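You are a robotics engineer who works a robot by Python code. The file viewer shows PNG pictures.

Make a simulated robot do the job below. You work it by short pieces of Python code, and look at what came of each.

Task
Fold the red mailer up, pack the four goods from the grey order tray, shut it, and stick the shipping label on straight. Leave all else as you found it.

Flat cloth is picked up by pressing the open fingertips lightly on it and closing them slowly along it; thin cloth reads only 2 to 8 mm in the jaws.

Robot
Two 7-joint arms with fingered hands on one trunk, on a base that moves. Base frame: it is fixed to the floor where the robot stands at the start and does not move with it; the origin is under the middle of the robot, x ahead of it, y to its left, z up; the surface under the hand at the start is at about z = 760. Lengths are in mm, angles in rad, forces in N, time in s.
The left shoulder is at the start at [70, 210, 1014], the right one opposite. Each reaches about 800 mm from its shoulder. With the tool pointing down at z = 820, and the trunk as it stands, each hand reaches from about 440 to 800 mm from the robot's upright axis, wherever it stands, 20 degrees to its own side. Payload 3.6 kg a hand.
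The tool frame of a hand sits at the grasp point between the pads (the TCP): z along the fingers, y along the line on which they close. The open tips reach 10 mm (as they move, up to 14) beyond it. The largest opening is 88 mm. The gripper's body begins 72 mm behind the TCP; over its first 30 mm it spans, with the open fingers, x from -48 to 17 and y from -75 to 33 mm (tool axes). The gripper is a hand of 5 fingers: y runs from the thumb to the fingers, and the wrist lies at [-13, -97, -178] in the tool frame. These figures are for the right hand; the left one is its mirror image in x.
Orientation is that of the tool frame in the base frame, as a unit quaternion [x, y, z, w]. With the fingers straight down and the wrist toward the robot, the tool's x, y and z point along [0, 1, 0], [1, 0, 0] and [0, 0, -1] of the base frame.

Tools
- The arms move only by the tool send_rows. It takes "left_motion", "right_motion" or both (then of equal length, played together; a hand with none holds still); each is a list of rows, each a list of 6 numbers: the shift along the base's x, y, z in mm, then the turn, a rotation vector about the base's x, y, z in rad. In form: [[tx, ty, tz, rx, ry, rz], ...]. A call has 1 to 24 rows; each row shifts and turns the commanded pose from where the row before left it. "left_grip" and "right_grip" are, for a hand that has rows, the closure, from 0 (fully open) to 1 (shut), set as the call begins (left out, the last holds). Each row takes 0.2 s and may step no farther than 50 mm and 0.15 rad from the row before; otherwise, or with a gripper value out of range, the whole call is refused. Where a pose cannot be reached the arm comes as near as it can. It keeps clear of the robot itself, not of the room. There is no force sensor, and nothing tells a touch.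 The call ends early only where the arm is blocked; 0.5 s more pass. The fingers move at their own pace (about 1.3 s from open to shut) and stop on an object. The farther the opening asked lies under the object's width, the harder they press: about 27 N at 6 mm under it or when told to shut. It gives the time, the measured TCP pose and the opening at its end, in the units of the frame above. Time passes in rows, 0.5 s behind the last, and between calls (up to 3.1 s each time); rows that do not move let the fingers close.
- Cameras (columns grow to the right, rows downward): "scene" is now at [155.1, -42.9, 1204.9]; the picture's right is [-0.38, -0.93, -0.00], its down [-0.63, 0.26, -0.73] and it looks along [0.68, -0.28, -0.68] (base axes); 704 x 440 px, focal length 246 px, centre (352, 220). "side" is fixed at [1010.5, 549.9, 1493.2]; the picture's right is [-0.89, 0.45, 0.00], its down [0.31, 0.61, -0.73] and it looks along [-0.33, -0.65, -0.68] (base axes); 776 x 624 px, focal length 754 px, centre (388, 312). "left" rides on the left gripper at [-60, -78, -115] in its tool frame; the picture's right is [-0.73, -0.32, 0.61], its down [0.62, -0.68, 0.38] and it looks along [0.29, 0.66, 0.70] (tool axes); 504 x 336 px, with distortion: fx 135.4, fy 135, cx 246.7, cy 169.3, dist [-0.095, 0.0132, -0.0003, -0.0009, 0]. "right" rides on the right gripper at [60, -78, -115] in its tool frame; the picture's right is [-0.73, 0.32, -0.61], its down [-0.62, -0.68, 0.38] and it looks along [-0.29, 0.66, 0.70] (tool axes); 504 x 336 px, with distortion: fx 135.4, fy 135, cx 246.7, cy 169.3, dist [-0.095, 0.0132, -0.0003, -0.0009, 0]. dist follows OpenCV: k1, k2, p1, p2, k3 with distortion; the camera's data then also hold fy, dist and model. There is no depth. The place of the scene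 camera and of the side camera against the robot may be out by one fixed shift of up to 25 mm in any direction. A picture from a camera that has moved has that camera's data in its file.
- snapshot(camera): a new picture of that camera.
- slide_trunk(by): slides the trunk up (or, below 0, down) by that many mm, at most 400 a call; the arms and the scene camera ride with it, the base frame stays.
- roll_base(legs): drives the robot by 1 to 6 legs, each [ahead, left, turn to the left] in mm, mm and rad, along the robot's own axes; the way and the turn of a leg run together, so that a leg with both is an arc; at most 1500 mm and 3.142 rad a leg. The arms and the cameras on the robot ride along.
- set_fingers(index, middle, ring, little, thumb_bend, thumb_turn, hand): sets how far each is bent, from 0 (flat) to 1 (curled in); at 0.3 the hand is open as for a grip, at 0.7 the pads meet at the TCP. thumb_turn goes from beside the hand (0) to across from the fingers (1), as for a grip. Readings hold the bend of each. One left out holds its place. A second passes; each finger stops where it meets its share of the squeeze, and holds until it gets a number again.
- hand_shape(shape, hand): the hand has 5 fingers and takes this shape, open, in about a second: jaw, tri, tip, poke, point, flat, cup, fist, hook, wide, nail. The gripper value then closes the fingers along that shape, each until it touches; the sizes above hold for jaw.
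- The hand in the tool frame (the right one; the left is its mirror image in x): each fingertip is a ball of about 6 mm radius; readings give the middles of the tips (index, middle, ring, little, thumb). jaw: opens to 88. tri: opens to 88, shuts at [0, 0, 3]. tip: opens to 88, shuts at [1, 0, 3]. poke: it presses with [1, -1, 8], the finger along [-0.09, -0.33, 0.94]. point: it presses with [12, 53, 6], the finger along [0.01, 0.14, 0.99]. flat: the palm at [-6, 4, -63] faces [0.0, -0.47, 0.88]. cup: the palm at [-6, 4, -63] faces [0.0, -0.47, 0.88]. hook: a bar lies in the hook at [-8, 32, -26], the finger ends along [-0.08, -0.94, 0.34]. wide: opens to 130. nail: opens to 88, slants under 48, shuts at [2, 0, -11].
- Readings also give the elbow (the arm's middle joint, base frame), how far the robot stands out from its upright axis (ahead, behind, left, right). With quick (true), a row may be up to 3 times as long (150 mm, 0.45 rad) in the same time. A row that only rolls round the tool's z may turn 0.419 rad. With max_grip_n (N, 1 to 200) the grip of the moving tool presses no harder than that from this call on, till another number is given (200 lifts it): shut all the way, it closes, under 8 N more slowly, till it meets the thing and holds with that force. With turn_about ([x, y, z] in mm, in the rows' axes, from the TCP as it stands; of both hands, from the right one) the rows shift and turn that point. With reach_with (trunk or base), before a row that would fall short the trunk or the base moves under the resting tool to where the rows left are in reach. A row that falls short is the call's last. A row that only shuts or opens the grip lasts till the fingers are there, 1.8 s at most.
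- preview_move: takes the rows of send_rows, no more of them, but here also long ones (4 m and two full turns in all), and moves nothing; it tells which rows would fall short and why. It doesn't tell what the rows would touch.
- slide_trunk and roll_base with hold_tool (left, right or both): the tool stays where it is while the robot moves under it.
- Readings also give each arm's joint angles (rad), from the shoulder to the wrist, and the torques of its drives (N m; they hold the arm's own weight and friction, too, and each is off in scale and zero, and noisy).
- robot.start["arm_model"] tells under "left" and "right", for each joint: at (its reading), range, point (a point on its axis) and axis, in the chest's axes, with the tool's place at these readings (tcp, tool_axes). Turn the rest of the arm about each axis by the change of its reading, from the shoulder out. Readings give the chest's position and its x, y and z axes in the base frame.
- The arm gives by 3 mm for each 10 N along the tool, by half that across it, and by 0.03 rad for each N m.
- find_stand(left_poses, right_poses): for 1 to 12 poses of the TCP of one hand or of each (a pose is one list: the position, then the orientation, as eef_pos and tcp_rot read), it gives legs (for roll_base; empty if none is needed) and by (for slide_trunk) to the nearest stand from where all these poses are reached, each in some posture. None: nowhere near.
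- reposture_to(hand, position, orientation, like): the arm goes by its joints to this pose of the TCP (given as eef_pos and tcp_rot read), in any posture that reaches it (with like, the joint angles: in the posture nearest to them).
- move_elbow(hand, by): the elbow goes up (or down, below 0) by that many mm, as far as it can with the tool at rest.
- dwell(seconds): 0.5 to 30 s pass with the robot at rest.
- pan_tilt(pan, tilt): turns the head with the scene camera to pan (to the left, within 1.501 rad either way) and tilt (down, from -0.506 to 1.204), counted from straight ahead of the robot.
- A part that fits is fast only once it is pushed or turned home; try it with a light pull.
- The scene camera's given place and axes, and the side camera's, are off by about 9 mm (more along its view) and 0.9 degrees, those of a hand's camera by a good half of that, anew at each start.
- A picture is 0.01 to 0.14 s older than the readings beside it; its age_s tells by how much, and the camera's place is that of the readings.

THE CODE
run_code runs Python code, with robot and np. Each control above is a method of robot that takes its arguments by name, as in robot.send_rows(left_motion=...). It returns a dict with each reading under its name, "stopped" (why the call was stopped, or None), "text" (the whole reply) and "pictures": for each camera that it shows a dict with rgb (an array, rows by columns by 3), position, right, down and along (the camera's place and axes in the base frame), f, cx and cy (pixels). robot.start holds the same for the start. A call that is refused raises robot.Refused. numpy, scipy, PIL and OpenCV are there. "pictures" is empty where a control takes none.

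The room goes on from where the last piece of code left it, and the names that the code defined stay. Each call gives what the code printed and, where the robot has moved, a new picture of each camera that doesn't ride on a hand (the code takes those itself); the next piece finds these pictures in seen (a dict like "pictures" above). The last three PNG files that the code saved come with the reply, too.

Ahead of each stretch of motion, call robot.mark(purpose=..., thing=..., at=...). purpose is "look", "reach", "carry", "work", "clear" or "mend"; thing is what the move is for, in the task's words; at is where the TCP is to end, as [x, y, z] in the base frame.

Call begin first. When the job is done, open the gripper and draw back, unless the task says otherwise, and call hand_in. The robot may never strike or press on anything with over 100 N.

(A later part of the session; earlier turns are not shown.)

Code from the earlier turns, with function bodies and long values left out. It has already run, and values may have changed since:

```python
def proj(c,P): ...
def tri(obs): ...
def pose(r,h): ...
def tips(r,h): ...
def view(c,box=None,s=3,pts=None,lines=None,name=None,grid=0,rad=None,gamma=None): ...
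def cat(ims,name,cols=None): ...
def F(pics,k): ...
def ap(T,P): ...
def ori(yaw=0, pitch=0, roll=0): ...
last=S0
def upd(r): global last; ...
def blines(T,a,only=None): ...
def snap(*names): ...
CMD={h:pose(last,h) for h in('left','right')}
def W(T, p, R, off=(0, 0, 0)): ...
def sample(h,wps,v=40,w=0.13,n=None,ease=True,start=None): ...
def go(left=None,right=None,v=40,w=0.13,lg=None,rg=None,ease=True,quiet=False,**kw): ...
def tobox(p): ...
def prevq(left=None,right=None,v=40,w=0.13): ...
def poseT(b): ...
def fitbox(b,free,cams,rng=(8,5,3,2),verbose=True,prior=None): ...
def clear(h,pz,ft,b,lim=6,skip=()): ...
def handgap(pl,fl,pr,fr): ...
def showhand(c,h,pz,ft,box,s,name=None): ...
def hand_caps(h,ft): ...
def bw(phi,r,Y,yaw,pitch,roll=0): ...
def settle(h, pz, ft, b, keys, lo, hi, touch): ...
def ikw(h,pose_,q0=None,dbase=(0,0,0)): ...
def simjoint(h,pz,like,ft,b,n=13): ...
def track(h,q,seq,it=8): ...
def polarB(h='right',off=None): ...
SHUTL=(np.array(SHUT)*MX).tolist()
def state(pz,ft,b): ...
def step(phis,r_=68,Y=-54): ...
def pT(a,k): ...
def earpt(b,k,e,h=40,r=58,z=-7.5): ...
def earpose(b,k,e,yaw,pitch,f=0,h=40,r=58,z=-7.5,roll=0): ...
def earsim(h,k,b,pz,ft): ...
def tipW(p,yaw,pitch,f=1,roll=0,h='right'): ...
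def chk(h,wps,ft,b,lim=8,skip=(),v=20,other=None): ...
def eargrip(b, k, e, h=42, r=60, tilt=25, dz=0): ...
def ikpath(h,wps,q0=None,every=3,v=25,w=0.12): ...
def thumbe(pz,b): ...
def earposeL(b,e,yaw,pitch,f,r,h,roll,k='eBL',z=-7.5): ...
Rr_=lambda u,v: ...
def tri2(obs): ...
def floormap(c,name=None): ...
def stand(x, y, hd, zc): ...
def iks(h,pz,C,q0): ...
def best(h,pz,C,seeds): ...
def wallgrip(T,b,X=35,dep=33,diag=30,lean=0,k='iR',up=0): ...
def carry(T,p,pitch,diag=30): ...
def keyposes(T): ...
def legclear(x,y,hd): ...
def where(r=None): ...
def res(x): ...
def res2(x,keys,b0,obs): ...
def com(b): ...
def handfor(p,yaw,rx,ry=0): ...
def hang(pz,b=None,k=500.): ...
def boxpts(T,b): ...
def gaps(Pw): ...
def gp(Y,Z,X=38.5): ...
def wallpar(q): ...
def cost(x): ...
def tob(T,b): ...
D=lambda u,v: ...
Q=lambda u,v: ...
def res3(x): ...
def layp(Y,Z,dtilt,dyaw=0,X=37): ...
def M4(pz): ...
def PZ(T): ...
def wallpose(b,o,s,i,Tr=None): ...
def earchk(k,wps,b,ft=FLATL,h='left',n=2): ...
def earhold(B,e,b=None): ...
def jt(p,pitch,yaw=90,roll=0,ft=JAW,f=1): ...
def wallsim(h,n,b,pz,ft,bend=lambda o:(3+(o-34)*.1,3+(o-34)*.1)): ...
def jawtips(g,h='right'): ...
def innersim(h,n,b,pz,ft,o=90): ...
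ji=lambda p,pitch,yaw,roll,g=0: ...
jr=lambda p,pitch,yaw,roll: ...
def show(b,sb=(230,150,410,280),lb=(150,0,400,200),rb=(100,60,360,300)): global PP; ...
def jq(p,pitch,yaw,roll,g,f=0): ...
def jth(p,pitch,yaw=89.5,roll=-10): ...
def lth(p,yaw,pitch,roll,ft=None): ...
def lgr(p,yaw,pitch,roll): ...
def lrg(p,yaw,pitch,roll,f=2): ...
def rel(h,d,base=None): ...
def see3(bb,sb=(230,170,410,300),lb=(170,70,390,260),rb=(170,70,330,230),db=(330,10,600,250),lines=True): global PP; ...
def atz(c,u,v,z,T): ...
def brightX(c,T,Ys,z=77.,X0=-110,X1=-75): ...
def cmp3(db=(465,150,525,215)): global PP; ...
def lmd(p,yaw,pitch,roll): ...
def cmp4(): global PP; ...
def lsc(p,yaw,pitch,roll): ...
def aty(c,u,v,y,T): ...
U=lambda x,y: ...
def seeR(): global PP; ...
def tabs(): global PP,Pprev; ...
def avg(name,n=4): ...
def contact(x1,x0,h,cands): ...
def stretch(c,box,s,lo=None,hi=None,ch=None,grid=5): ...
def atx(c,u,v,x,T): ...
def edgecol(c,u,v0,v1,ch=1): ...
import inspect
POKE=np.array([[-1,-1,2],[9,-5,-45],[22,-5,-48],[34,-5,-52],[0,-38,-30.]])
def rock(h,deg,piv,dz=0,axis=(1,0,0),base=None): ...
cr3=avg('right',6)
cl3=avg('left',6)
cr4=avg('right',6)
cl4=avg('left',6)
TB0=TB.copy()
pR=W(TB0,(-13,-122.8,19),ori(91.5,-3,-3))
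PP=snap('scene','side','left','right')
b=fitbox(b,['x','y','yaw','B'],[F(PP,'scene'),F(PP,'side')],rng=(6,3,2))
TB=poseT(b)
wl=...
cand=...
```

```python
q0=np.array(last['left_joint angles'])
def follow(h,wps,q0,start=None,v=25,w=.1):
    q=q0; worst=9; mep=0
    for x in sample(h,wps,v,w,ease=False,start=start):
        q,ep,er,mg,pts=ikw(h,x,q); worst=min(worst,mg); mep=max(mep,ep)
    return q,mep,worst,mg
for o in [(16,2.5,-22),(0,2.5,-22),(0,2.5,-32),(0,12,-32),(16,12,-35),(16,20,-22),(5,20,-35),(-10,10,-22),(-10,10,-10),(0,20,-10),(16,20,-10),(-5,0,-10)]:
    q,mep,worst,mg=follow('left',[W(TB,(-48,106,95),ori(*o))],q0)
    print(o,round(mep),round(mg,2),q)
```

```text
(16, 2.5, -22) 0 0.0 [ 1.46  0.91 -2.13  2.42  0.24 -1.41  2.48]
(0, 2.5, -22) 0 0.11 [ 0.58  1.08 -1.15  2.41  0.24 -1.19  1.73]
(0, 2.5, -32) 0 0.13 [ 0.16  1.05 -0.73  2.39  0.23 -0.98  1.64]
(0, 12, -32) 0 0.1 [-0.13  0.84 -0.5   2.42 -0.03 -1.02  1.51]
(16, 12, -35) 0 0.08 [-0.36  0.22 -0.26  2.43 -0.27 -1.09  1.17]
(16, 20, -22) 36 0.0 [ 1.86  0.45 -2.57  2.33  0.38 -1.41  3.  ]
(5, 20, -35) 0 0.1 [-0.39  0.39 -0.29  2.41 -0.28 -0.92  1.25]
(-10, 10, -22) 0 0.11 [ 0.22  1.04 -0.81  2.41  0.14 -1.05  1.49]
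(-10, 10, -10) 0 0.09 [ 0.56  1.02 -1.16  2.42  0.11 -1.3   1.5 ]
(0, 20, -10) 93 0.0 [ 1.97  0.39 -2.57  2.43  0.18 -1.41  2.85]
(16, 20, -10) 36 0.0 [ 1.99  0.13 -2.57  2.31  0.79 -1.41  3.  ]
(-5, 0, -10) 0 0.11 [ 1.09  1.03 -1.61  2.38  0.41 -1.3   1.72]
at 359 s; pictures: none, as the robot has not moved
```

```python
wl=[W(TB,(-48,106,105),ori(-3,5,-27)),W(TB,(-40,60,135),ori(-20,18,-20)),W(TB,(-72,-85,135),ori(-48,27,-3))]
print(follow('left',wl,q0),prevq(left=wl))
print([clear('left',pz,last['left_fingertips'],b,lim=10) for pz in sample('left',wl,15,.07)])
assert 'every row' in prevq(left=wl)
robot.mark(purpose='work',thing='right side wall (pinch it clear of the floor)',at=list(map(float,pR[0])))
go(right=[pR],v=4,w=.04,ease=False)
go(right=[CMD['right']],rg=1.0,max_grip_n=12); print(last['right_fingertips'])
robot.mark(purpose='reach',thing='top of the right side wall',at=list(map(float,wl[-1][0])))
go(left=wl)
r=upd(robot.hand_shape(shape='poke',hand='left')); print(r['left_fingertips'],r['left_bend'],r['right_fingertips'])
PP=snap('scene','side','left','right')
b=fitbox(b,['x','y','yaw','B','rx','z'],[F(PP,'scene'),F(PP,'side')],rng=(6,3,2))
tp=tips(last,'left')
cat([view(F(PP,'right'),(130,0,380,230),3.6,gamma=.55,pts=tp,rad=6),view(F(PP,'left'),(130,60,400,290),3.6,gamma=.6,pts=tp,rad=6)],'b.png')
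```

```text
(array([ 0.49,  0.51, -1.07,  2.24,  0.02, -1.05,  0.8 ]), np.float64(4.148011930546552e-13), np.float64(0.08039528751483394), np.float64(0.2744574868994354)) 11 rows: every row is in reach
['eBL:middle 9', '', '', '', '', '', '', '', '', '', '', '', '', '', '', '', '', '', '', '']
right tcp(box) [ -15.23 -127.11   18.59] err [-0.75 -2.53 -0.41] rot err [ 0. -0. -0.] open 30.4 q [1.087, 0.595, -1.491, 1.466, 1.688, -0.953, -1.086] tau [12.64, 2.71, 5.22, 1.37, 0.27, 0.29, 0.11]
right tcp(box) [ -15.18 -127.24   18.39] err [-0.7  -2.66 -0.61] rot err [ 0. -0. -0.] open 19.9 q [1.087, 0.595, -1.491, 1.464, 1.688, -0.951, -1.086] tau [12.06, 2.8, 5.29, 1.62, 0.34, 0.37, 0.09]
[[4.8, 13.9, 2.2], [-9.0, 16.1, 3.6], [-22.6, 18.1, -0.3], [-36.0, 12.0, -9.2], [0.3, -14.7, 1.5]]
left tcp(box) [-71.86 -86.66 135.19] err [ 0.14 -1.66  0.19] rot err [-0.01 -0.   -0.  ] open 138.2 q [1.536, 0.471, -2.135, 2.26, -0.099, -1.114, 1.895] tau [11.53, -0.8, 6.33, 1.4, -0.66, -0.19, -0.05]
[[-0.8, 6.3, 3.8], [7.7, -2.8, -37.2], [21.3, -5.3, -41.3], [32.6, -7.5, -44.4], [-9.2, 0.8, -30.7]] [0.66, 0.91, 0.91, 0.91, 1.0, 0.94] [[4.4, 7.7, 2.2], [-10.7, 8.3, 1.8], [-23.1, 9.4, 0.0], [-35.0, 9.4, -10.2], [1.1, -8.8, 1.9]]
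n [113, 105] med 0.35 {'x': (-44.1, 0.5), 'y': (-50.3, 0.6), 'yaw': (30.7, 0.1), 'B': (83.2, 0.1), 'rx': (-0.1, 0.1), 'z': (-0.6, 0.3)}
at 366 s; pictures: scene, side, b.png
```

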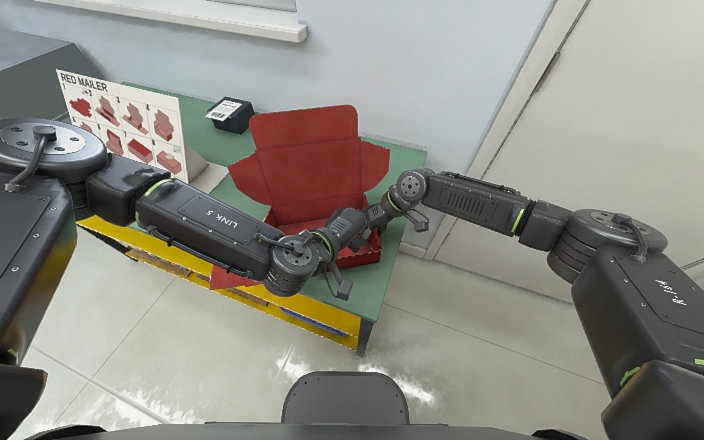

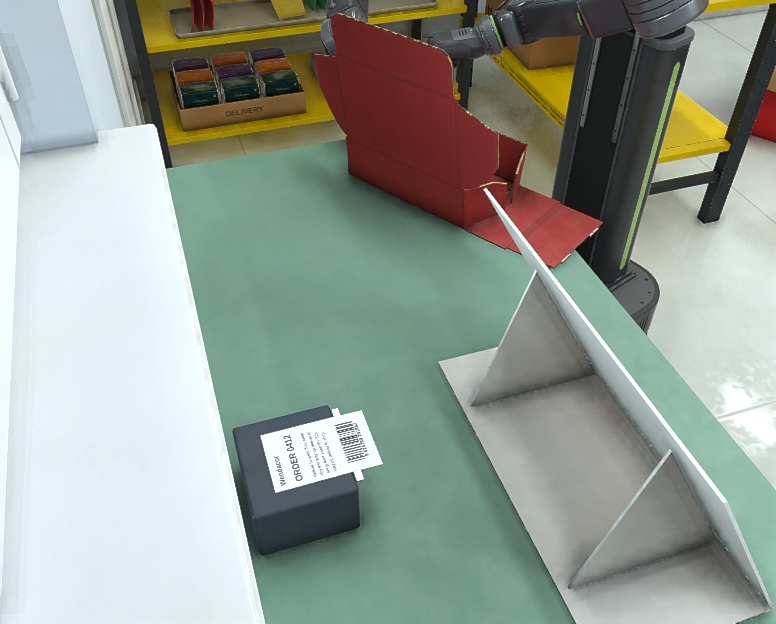

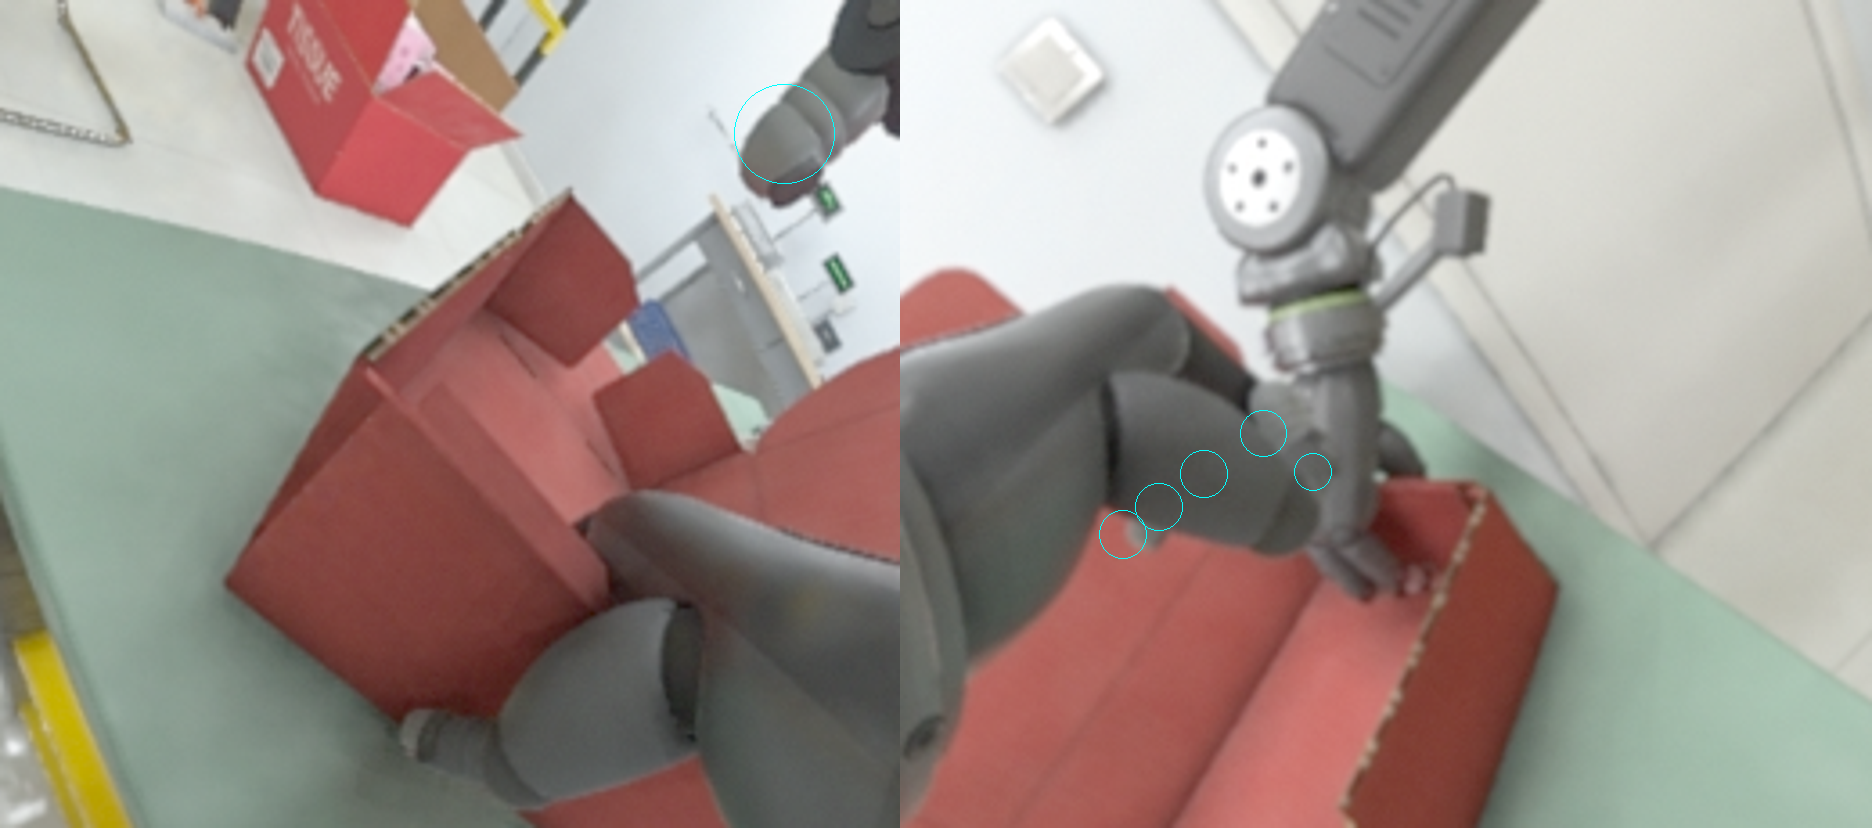

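```python
b.update(rx=0,z=0,F=84); b=fitbox(b,['x','y','yaw','B'],[F(PP,'scene'),F(PP,'side')],rng=(3,2)); TB=poseT(b)
cr5=avg('right',8); cl5=avg('left',8)
cat([view(cr5,(215,80,315,180),9,gamma=.6,grid=5),view(cl5,(245,175,325,255),11.2,gamma=.5,grid=5)],'a.png')
print(np.round(tobox(cr5['position']),1),np.round(tobox(cl5['position']),1)); print(np.round(tobox(tips(last,'right')),1)); print(np.round(tobox(tips(last,'left')),1))
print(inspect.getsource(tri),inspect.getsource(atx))
```

```text
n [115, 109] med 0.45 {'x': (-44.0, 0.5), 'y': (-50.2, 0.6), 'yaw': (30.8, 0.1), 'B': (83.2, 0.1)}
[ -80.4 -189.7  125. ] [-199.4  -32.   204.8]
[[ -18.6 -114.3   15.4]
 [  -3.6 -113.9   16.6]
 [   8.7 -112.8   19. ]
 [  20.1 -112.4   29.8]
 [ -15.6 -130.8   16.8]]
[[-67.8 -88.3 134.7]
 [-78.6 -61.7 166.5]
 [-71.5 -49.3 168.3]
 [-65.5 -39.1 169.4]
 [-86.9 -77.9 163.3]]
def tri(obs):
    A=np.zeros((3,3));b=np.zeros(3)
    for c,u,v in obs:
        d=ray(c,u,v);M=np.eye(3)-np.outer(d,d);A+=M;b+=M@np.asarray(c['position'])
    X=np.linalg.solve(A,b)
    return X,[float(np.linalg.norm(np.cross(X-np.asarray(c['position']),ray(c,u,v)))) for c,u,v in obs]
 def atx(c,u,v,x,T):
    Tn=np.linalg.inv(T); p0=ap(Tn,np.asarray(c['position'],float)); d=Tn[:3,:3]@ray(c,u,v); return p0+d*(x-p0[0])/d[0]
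at 366 s; pictures: a.png
```

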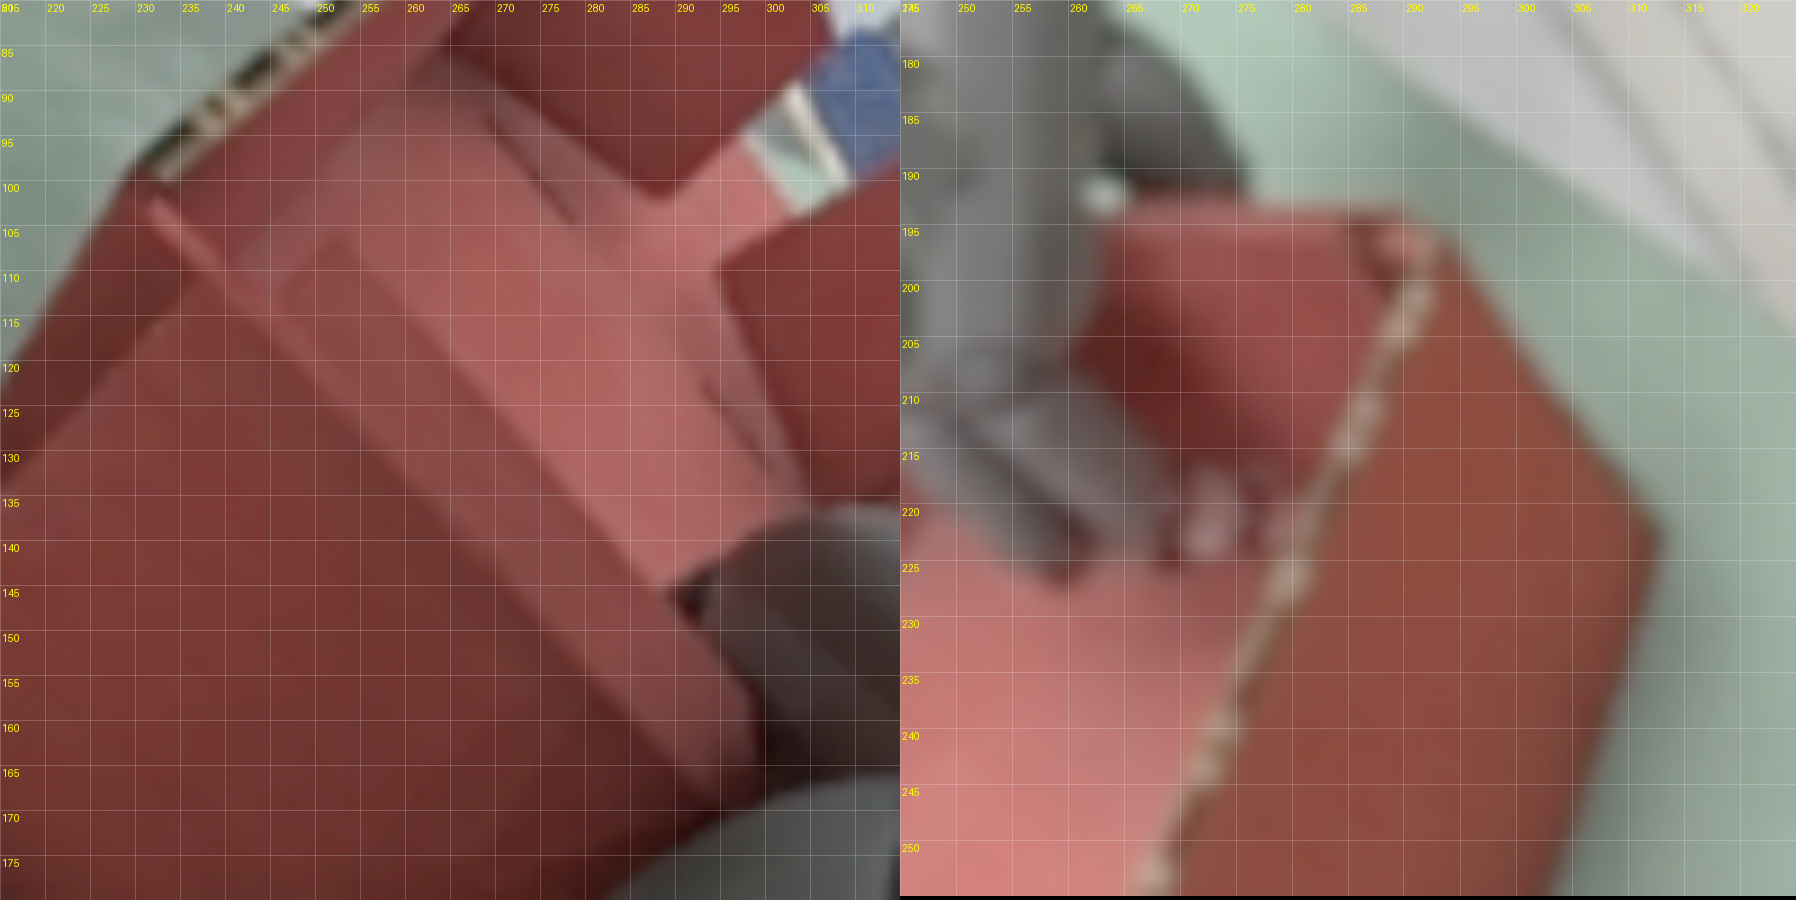

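```python
for nm,o in {'ridge':[(cr5,252.5,106.5),(cl5,284.5,194)],'Fcorner':[(cr5,231,98.5),(cl5,292.5,196.5)],'bot':[(cr5,192.5,161.5),(cl5,313,222)]}.items():
    X,e=tri(o); print(nm,np.round(tobox(X),1),np.round(e,1))
for z in (78,80,82):
    print(z,[np.round(atz(cr5,u,v,z,TB),1) for u,v in [(252.5,106.5),(270,125),(288,145),(245.5,113),(237,110),(270,142)]])
for y in (-117,-120,-123):
    print(y,[np.round(aty(cl5,u,v,y,TB),1) for u,v in [(284.5,194),(275,194.5),(264,194.5)]])
L=blines(TB,b)
cat([view(cr5,(170,40,330,230),4.5,gamma=.6,lines=L),view(cl5,(235,165,335,265),8.5,gamma=.5,lines=L)],'a.png')
```

```text
ridge [ -76.7 -122.5   86.2] [0.5 0.5]
Fcorner [ -87.1 -122.7   80.5] [0.1 0.1]
bot [ -80.  -127.4    5.9] [0.7 0.7]
78 [array([ -75.5, -107.6,   78. ]), array([ -58.4, -106.6,   78. ]), array([ -38. , -105.9,   78. ]), array([ -76.2, -118.5,   78. ]), array([ -80.9, -122.6,   78. ]), array([ -53.1, -120.4,   78. ])]
80 [array([ -75.7, -111.1,   80. ]), array([ -59.4, -110.1,   80. ]), array([ -39.8, -109.4,   80. ]), array([ -76.4, -121.6,   80. ]), array([ -80.9, -125.5,   80. ]), array([ -54.3, -123.4,   80. ])]
82 [array([ -75.9, -114.5,   82. ]), array([ -60.3, -113.7,   82. ]), array([ -41.6, -113. ,   82. ]), array([ -76.6, -124.6,   82. ]), array([ -80.8, -128.3,   82. ]), array([ -55.5, -126.3,   82. ])]
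-117 [array([ -84.7, -117. ,   93.2]), array([ -67.1, -117. ,   91.7]), array([ -43.9, -117. ,   91. ])]
-120 [array([ -80.6, -120. ,   89.3]), array([ -62.4, -120. ,   87.7]), array([ -38.4, -120. ,   87. ])]
-123 [array([ -76.6, -123. ,   85.3]), array([ -57.7, -123. ,   83.7]), array([ -32.9, -123. ,   83. ])]
at 366 s; pictures: a.png
```

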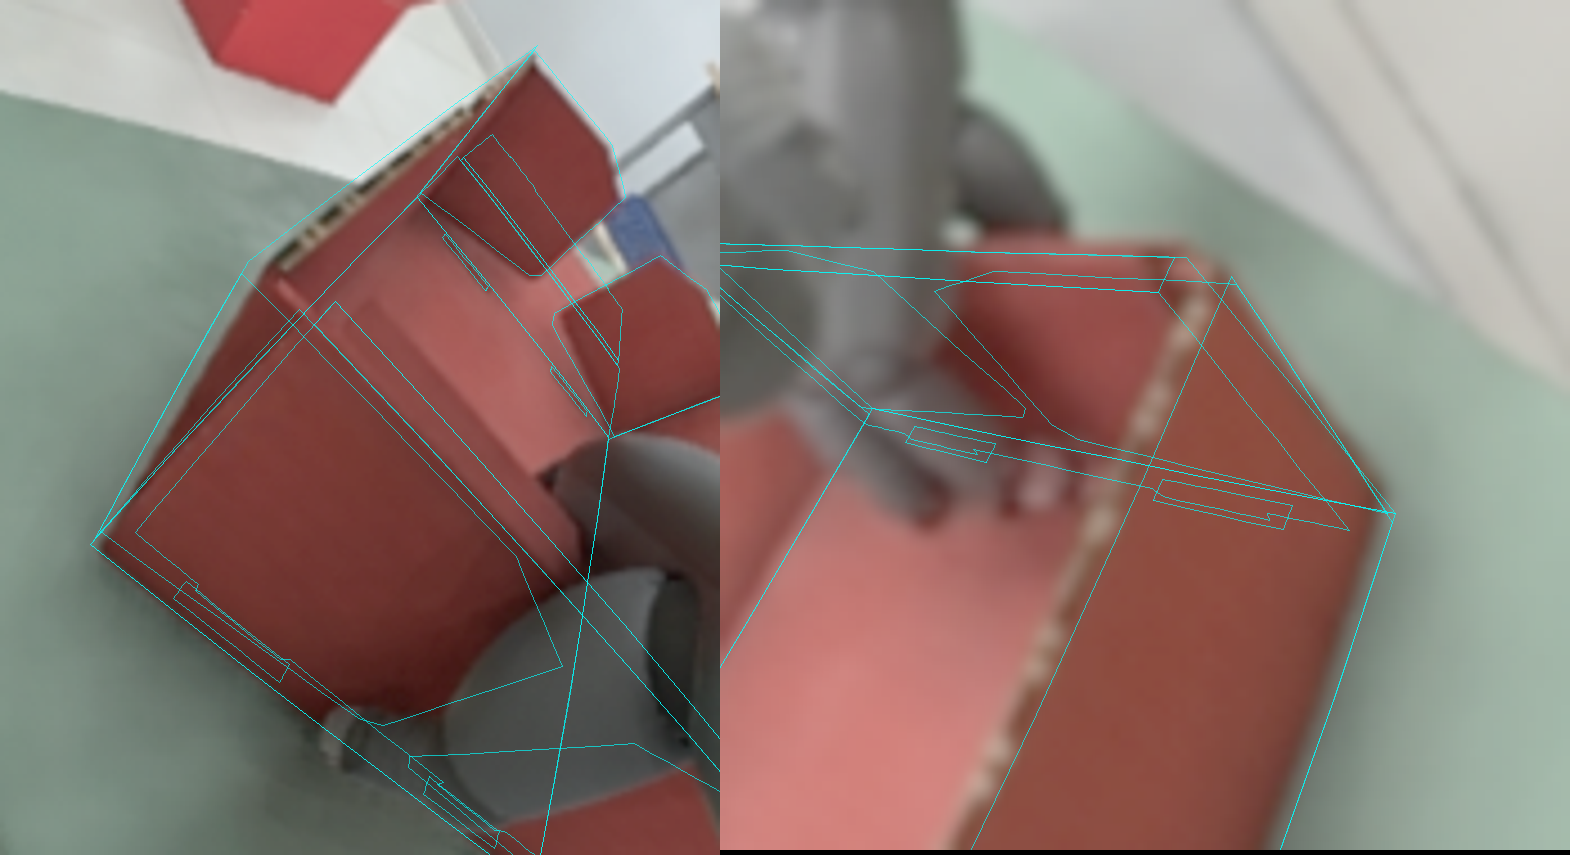

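```python
PK=np.array(last['left_fingertips'][0]); FPK=np.array(last['left_fingertips'])
lpk=lambda p,o=(-48,27,-3): W(TB,np.array(p,float),ori(*o),PK)
pr=pose(last,'right')
for o in [(-48,27,-3),(-48,20,0),(-35,25,0),(-35,25,6),(-25,28,5)]:
    pz=lpk((-65,-121,86),o); print(o,handgap(pz,FPK,pr,last['right_fingertips']),clear('left',pz,FPK,b,lim=10,skip=('oR','sR','iR')),np.round(np.array([-.09*-1,-.33,.94])@ori(*o).T,2))
OP=(-38,26,3)
wl=[lpk((-67,-118,108),OP),lpk((-65,-121,97),OP)]
print(prevq(left=wl,v=20))
robot.mark(purpose='reach',thing='top of the right side wall',at=list(map(float,wl[-1][0])))
go(left=wl,v=18)
cr6=avg('right',6); cl6=avg('left',6); tp=tips(last,'left'); print(np.round(tobox(tp[0]),1))
cat([view(cr6,(215,60,335,180),7,gamma=.6,grid=10,pts=tp[:1],rad=6),view(cl6,(215,130,315,230),8.4,gamma=.5,grid=10,pts=tp[:1],rad=6)],'a.png')
```

```text
(-48, 27, -3) middle-palm 13 eFR:index 2 [ 0.12 -0.07 -0.99]
(-48, 20, 0) middle-palm 10 eFR:index 2 [ 0.07  0.05 -1.  ]
(-35, 25, 0) middle-palm 14 eFR:index 2 [ 0.13  0.02 -0.99]
(-35, 25, 6) middle-palm 15 eFR:index 2 [ 0.19  0.1  -0.98]
(-25, 28, 5) index-palm 16 eFR:index 2 [ 0.21  0.1  -0.97]
4 rows: every row is in reach
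left tcp(box) [ -70.97 -117.43  102.19] err [-0.66 -1.55  4.5 ] rot err [-0.  0. -0.] open 0.1 q [1.44, 0.222, -2.115, 2.089, 0.0, -1.374, 1.881] tau [11.79, -1.19, 5.99, 1.45, -0.64, -0.24, -0.03]
[ -70.6 -120.    99.7]
at 368 s; pictures: scene, side, a.png
```

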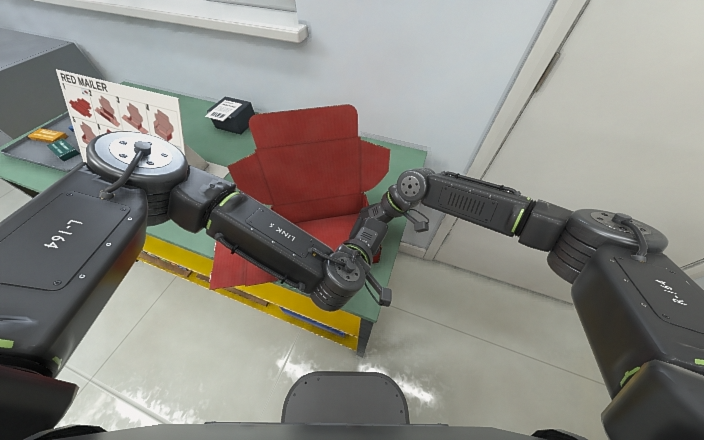

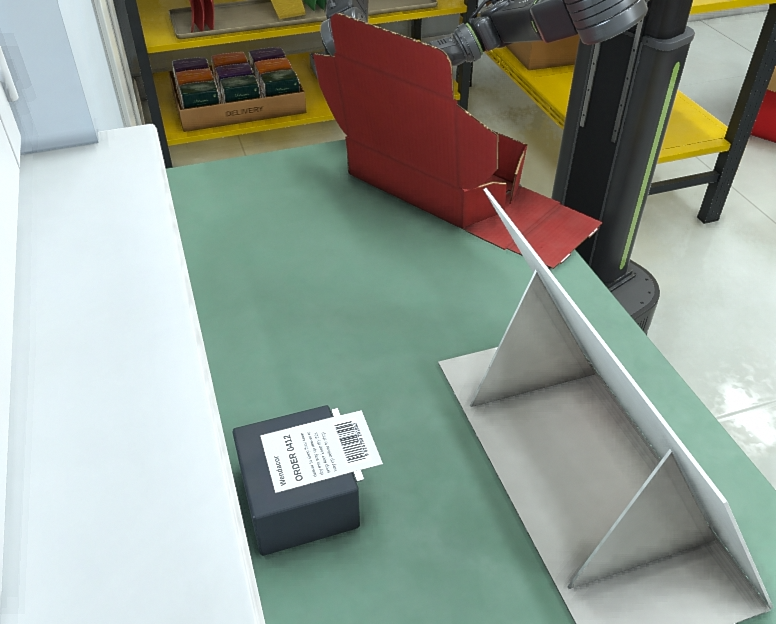

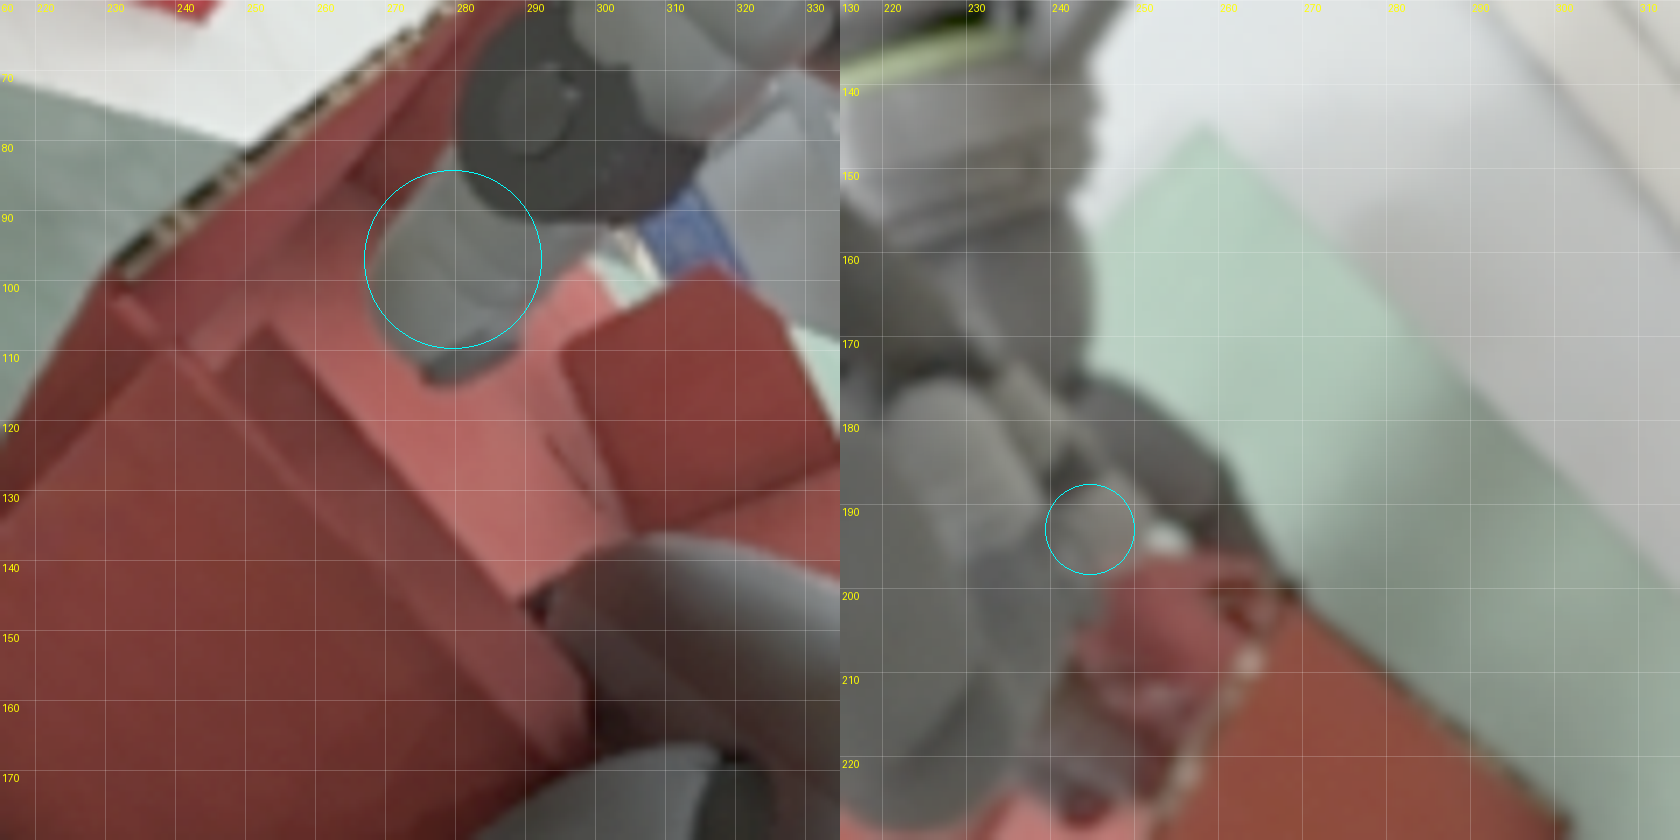

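```python
print(last['left_fingertips']); print(last['text'][:300])
PK=np.array(last['left_fingertips'][0]); FPK=np.array(last['left_fingertips'])
print(np.round(tobox(cl6['position']),1))
cl6=avg('left',10)
pts=ap(TB,np.array([[-76.5,-122.5,86],[-76.5,-119,83],[-87,-122.7,80.5],[-81,-127,80]]))
view(cl6,(238,180,283,225),22,gamma=.55,grid=5,pts=pts,name='a.png')
for u,v in [(259,199),(260,198),(262,198)]:
    X,e=tri([(cr6,253,106),(cl6,u,v)]); print(np.round(tobox(X),1),np.round(e,1))
```

```text
[[-1.9, 0.6, 3.0], [6.3, -3.4, -39.0], [20.5, -6.4, -45.6], [32.3, -7.0, -52.1], [-5.5, -2.9, -34.9]]
clock: 367.5
left_eef_pos: [394.4, -571.8, 862.4]
left_tcp_rot: [0.78, 0.583, 0.155, 0.165]
left_opening: 0.1
left_shape: poke
left_bend: [0.71, 0.93, 0.95, 0.96, 1.0, 1.0]
left_fingertips: [[-1.9, 0.6, 3.0], [6.3, -3.4, -39.0], [20.5, -6.4, -45.6], [32.3, -7.0, -52.1], [-5.5, -2.9, -34.9]]
left_joi
[-208.2  -93.4  165.2]
[ -77.2 -122.4   85.4] [1.6 1.6]
[ -77.5 -123.7   85.7] [2. 2.]
[ -78.2 -124.4   85. ] [3.2 3.2]
at 368 s; pictures: a.png
```

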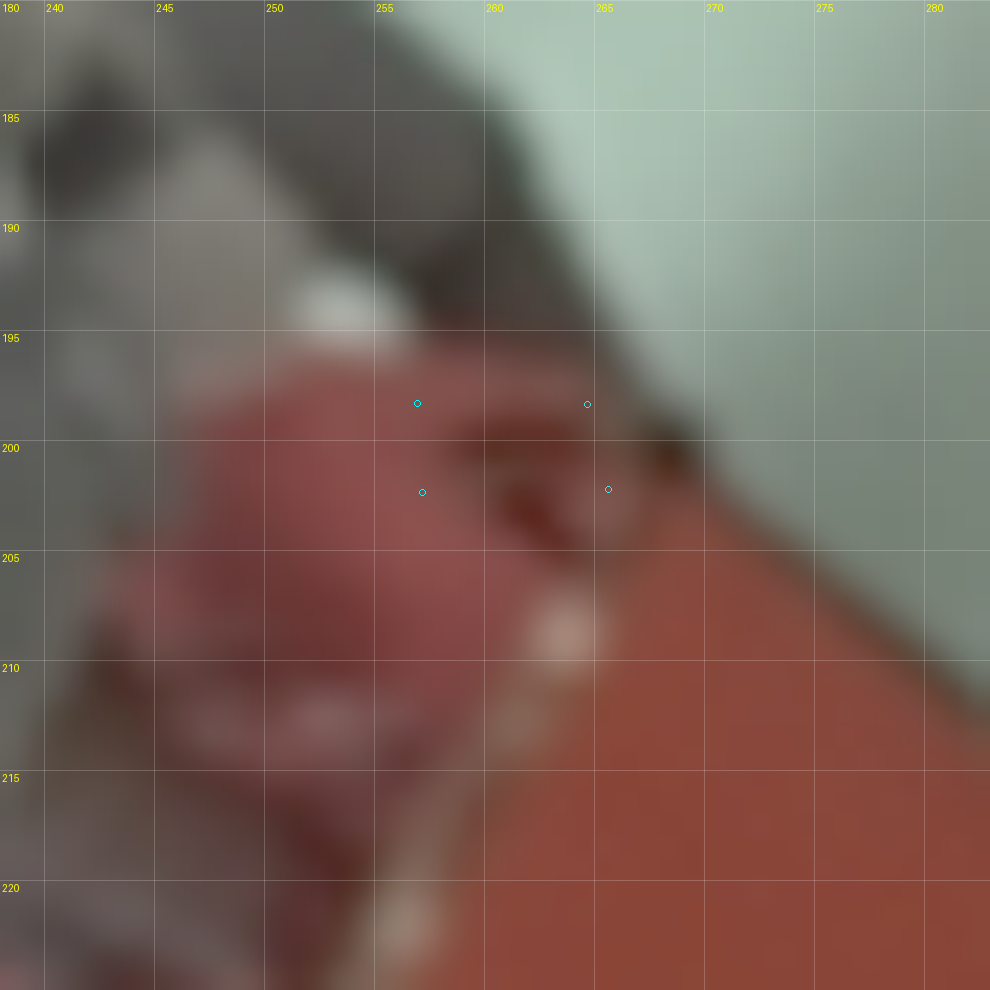

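```python
r0=last
wl=[lpk((-66,-119.8,91),OP),lpk((-66,-119.8,83),OP)]
print(prevq(left=wl,v=4))
robot.mark(purpose='work',thing='top of the right side wall (press the tabs home)',at=list(map(float,wl[-1][0])))
go(left=wl,v=3.5,ease=False)
cr7=avg('right',6); cl7=avg('left',6); tp=tips(last,'left'); print(np.round(tobox(tp[0]),1),last['left_fingertips'][0]); print(np.round(tobox(tips(last,'right')),1))
contact(last,r0,'left',{'tip':tobox(tp[0])})
cat([view(cr7,(215,60,335,180),7,gamma=.6,grid=10,pts=tp[:1],rad=6),view(cl7,(215,130,315,230),8.4,gamma=.5,grid=10,pts=tp[:1],rad=6)],'a.png')
```

```text
5 rows: every row is in reach
left tcp(box) [ -66.51 -120.01   89.69] err [-0.14 -2.74  4.16] rot err [-0.01 -0.   -0.  ] open 0.1 q [1.398, 0.227, -2.108, 2.047, -0.031, -1.346, 1.868] tau [10.46, 0.22, 4.52, 1.32, 0.15, -0.25, -0.16]
[ -66.1 -122.6   87.2] [-1.9, 0.6, 3.0]
[[ -18.7 -115.9   14.4]
 [  -5.  -115.    15.7]
 [   8.3 -115.2   17.3]
 [  21.  -114.4   28.7]
 [ -15.7 -132.4   15.8]]
tip [ 0.2 -2.3  3.2] [2.2] [ 0.04  0.51  0.29  0.05  0.04  0.07 -0.03]
at 369 s; pictures: scene, side, a.png
```

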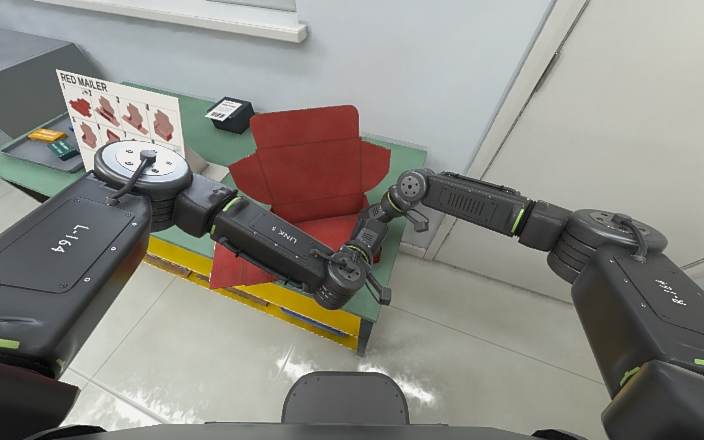

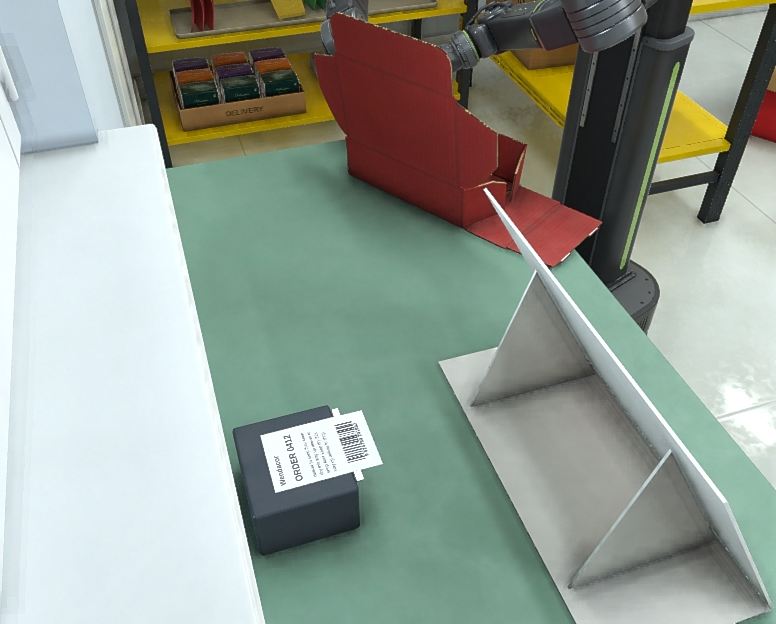

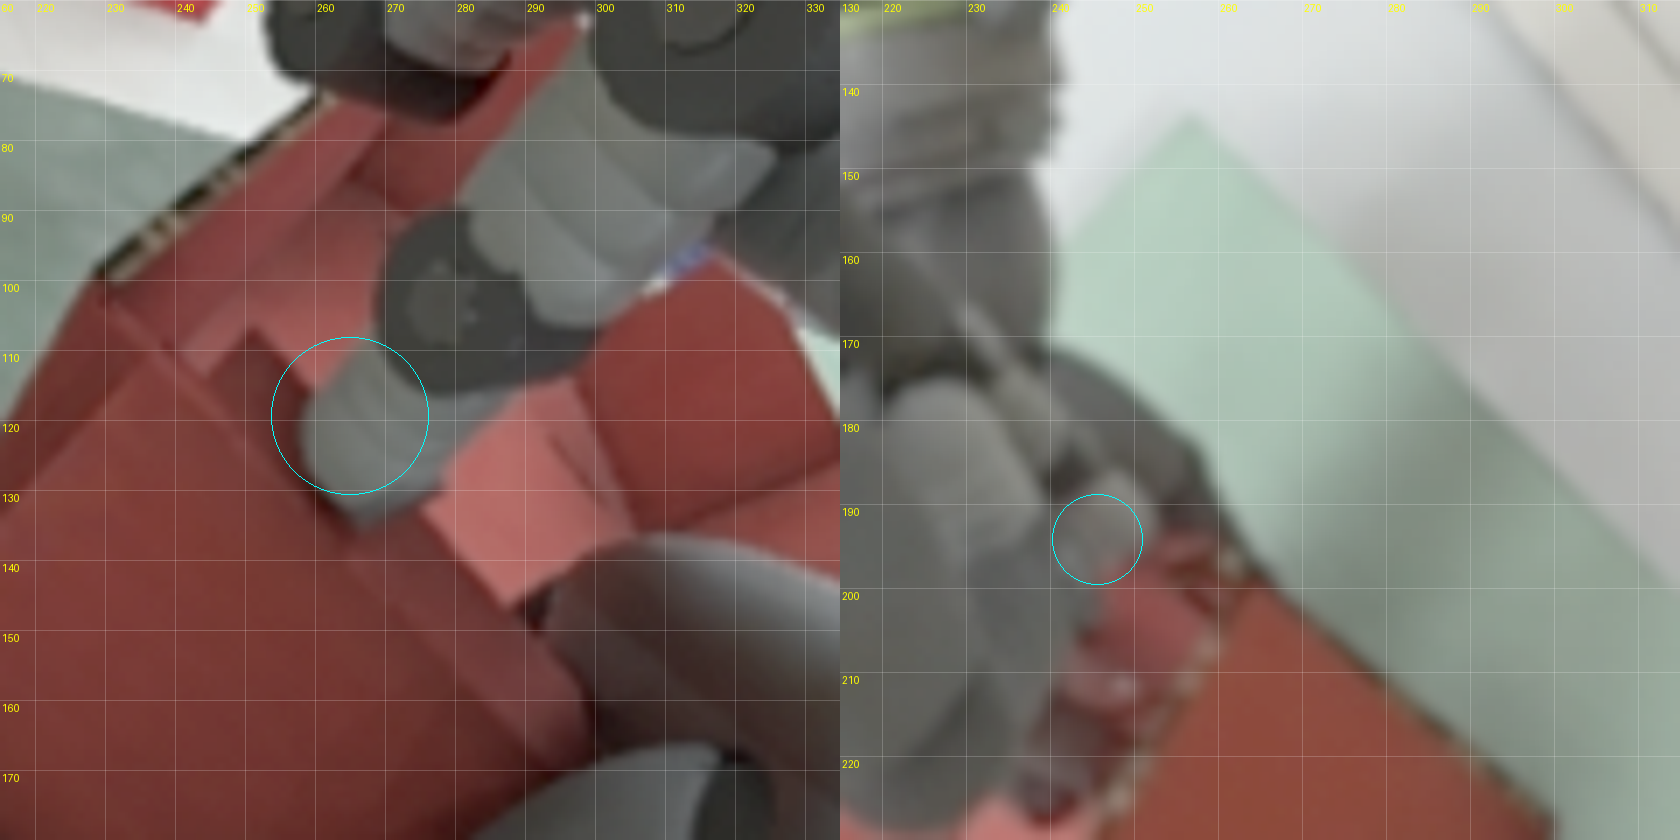

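```python
wl=[lpk((-66,-117.5,75),OP)]
go(left=wl,v=2.5,ease=False)
def st():
    global cr7,cl7
    cr7=avg('right',6); cl7=avg('left',6); tp=tips(last,'left'); print(np.round(tobox(tp[0]),1),last['left_fingertips'][0]); print(np.round(tobox(tips(last,'right')),1).tolist())
    contact(last,r0,'left',{'tip':tobox(tp[0])})
    cat([view(cr7,(215,60,335,180),7,gamma=.6,grid=10,pts=tp[:1],rad=6),view(cl7,(215,130,315,230),8.4,gamma=.5,grid=10,pts=tp[:1],rad=6)],'a.png')
st()
```

```text
left tcp(box) [ -69.85 -119.19   88.39] err [-3.48 -4.22 10.86] rot err [-0.01 -0.01 -0.  ] open 0.1 q [1.384, 0.23, -2.114, 2.044, -0.059, -1.346, 1.871] tau [4.66, 2.65, -2.11, -1.57, 3.1, -0.13, -0.36]
[ -65.4 -124.2   86.5] [-1.3, 5.1, 4.6]
[[-19.2, -115.8, 14.3], [-5.4, -115.0, 15.6], [7.8, -115.1, 17.3], [20.5, -114.3, 28.7], [-13.6, -133.5, 15.6]]
tip [-3.9 -3.5 21.6] [2.] [-0.13 -0.    0.35 -0.03  0.12 -0.03  0.05]
at 370 s; pictures: scene, side, a.png
```

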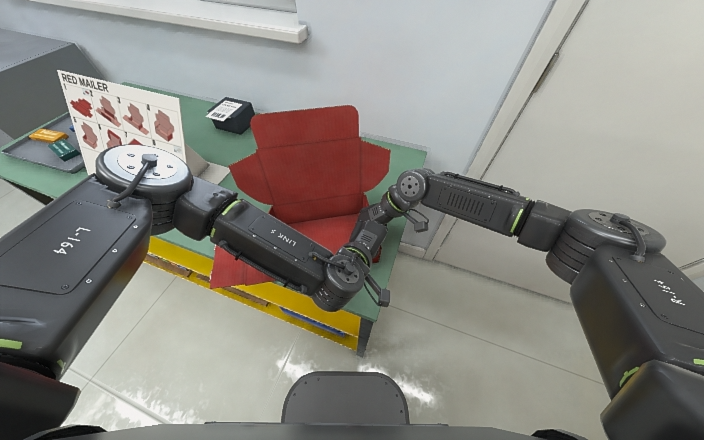

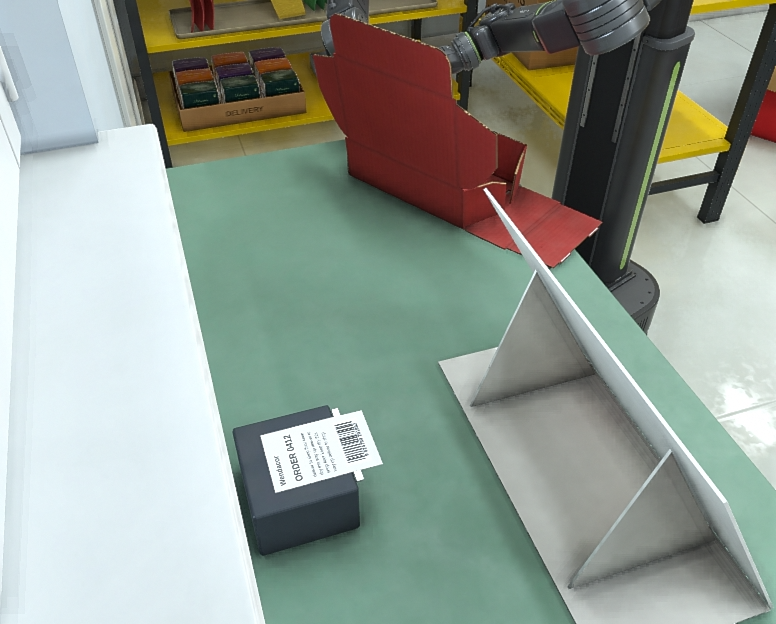

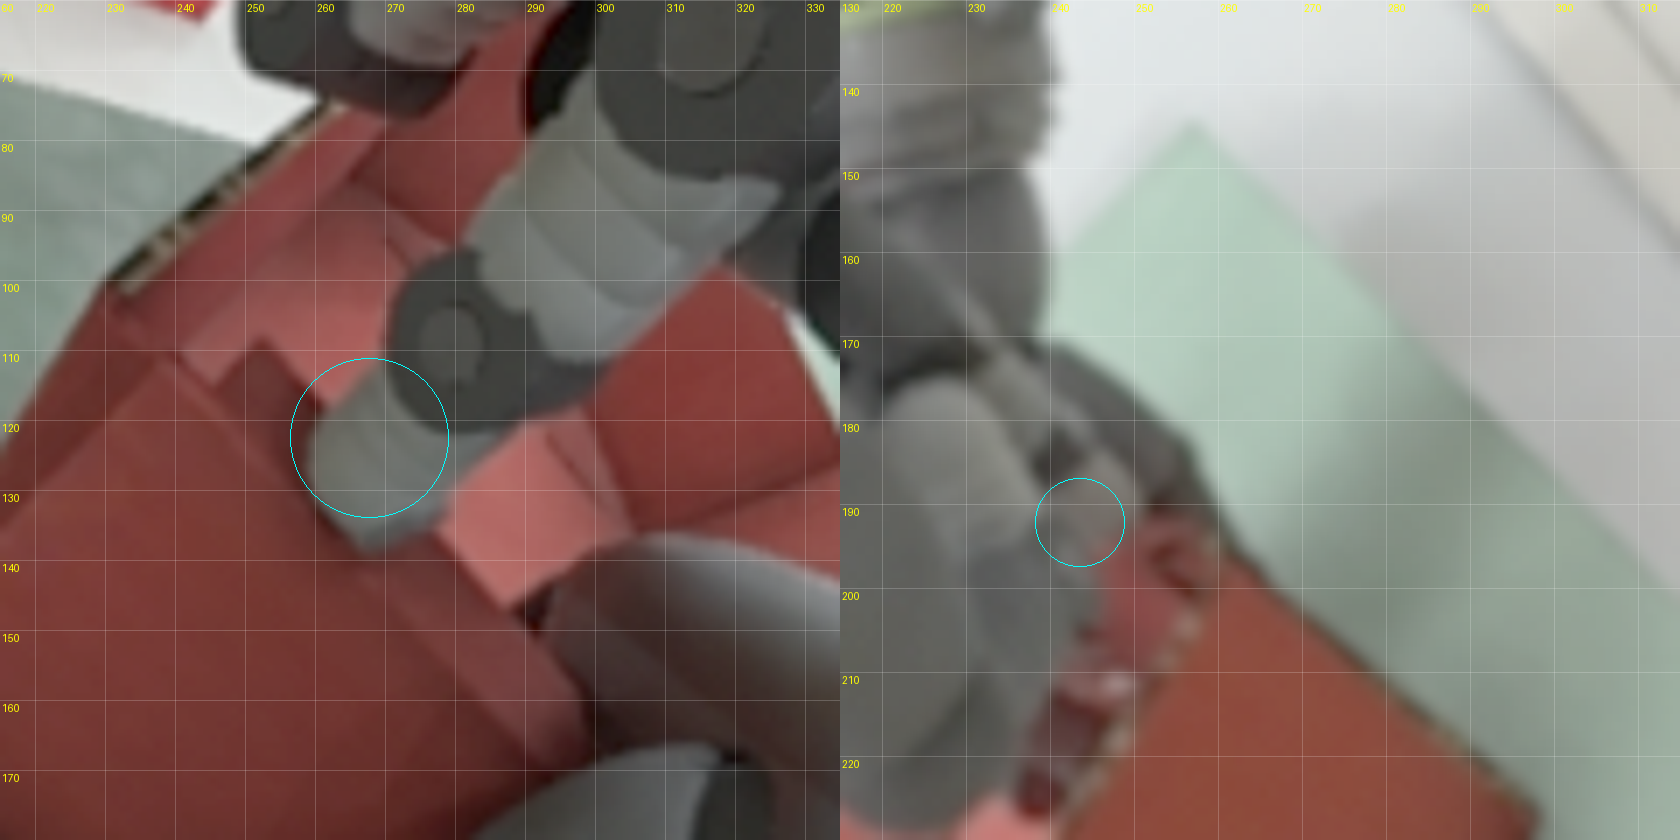

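```python
cl8=avg('left',14); cr8=avg('right',10)
tp=tips(last,'left')
def gridlines(X,ys,zs): return [ap(TB,np.array([[X,y,zs[0]],[X,y,zs[-1]]],float)) for y in ys]+[ap(TB,np.array([[X,ys[0],z],[X,ys[-1],z]],float)) for z in zs]
G=gridlines(-76,[-130,-125,-120,-115],[70,75,80,85,90])
cat([view(cl8,(232,175,277,220),19,gamma=.55,grid=0),view(cl8,(232,175,277,220),19,gamma=.55,lines=G,pts=tp[:1],rad=6)],'a.png')
view(cr8,(220,88,300,158),14,gamma=.5,name='b.png',grid=5)
print(np.round(proj(cl8,ap(TB,np.array([[-76,-130,90],[-76,-115,90],[-76,-130,70]]))),1))
```

```text
[[248.4 186.8]
 [240.8 198.5]
 [260.9 197.1]]
at 370 s; pictures: a.png, b.png
```

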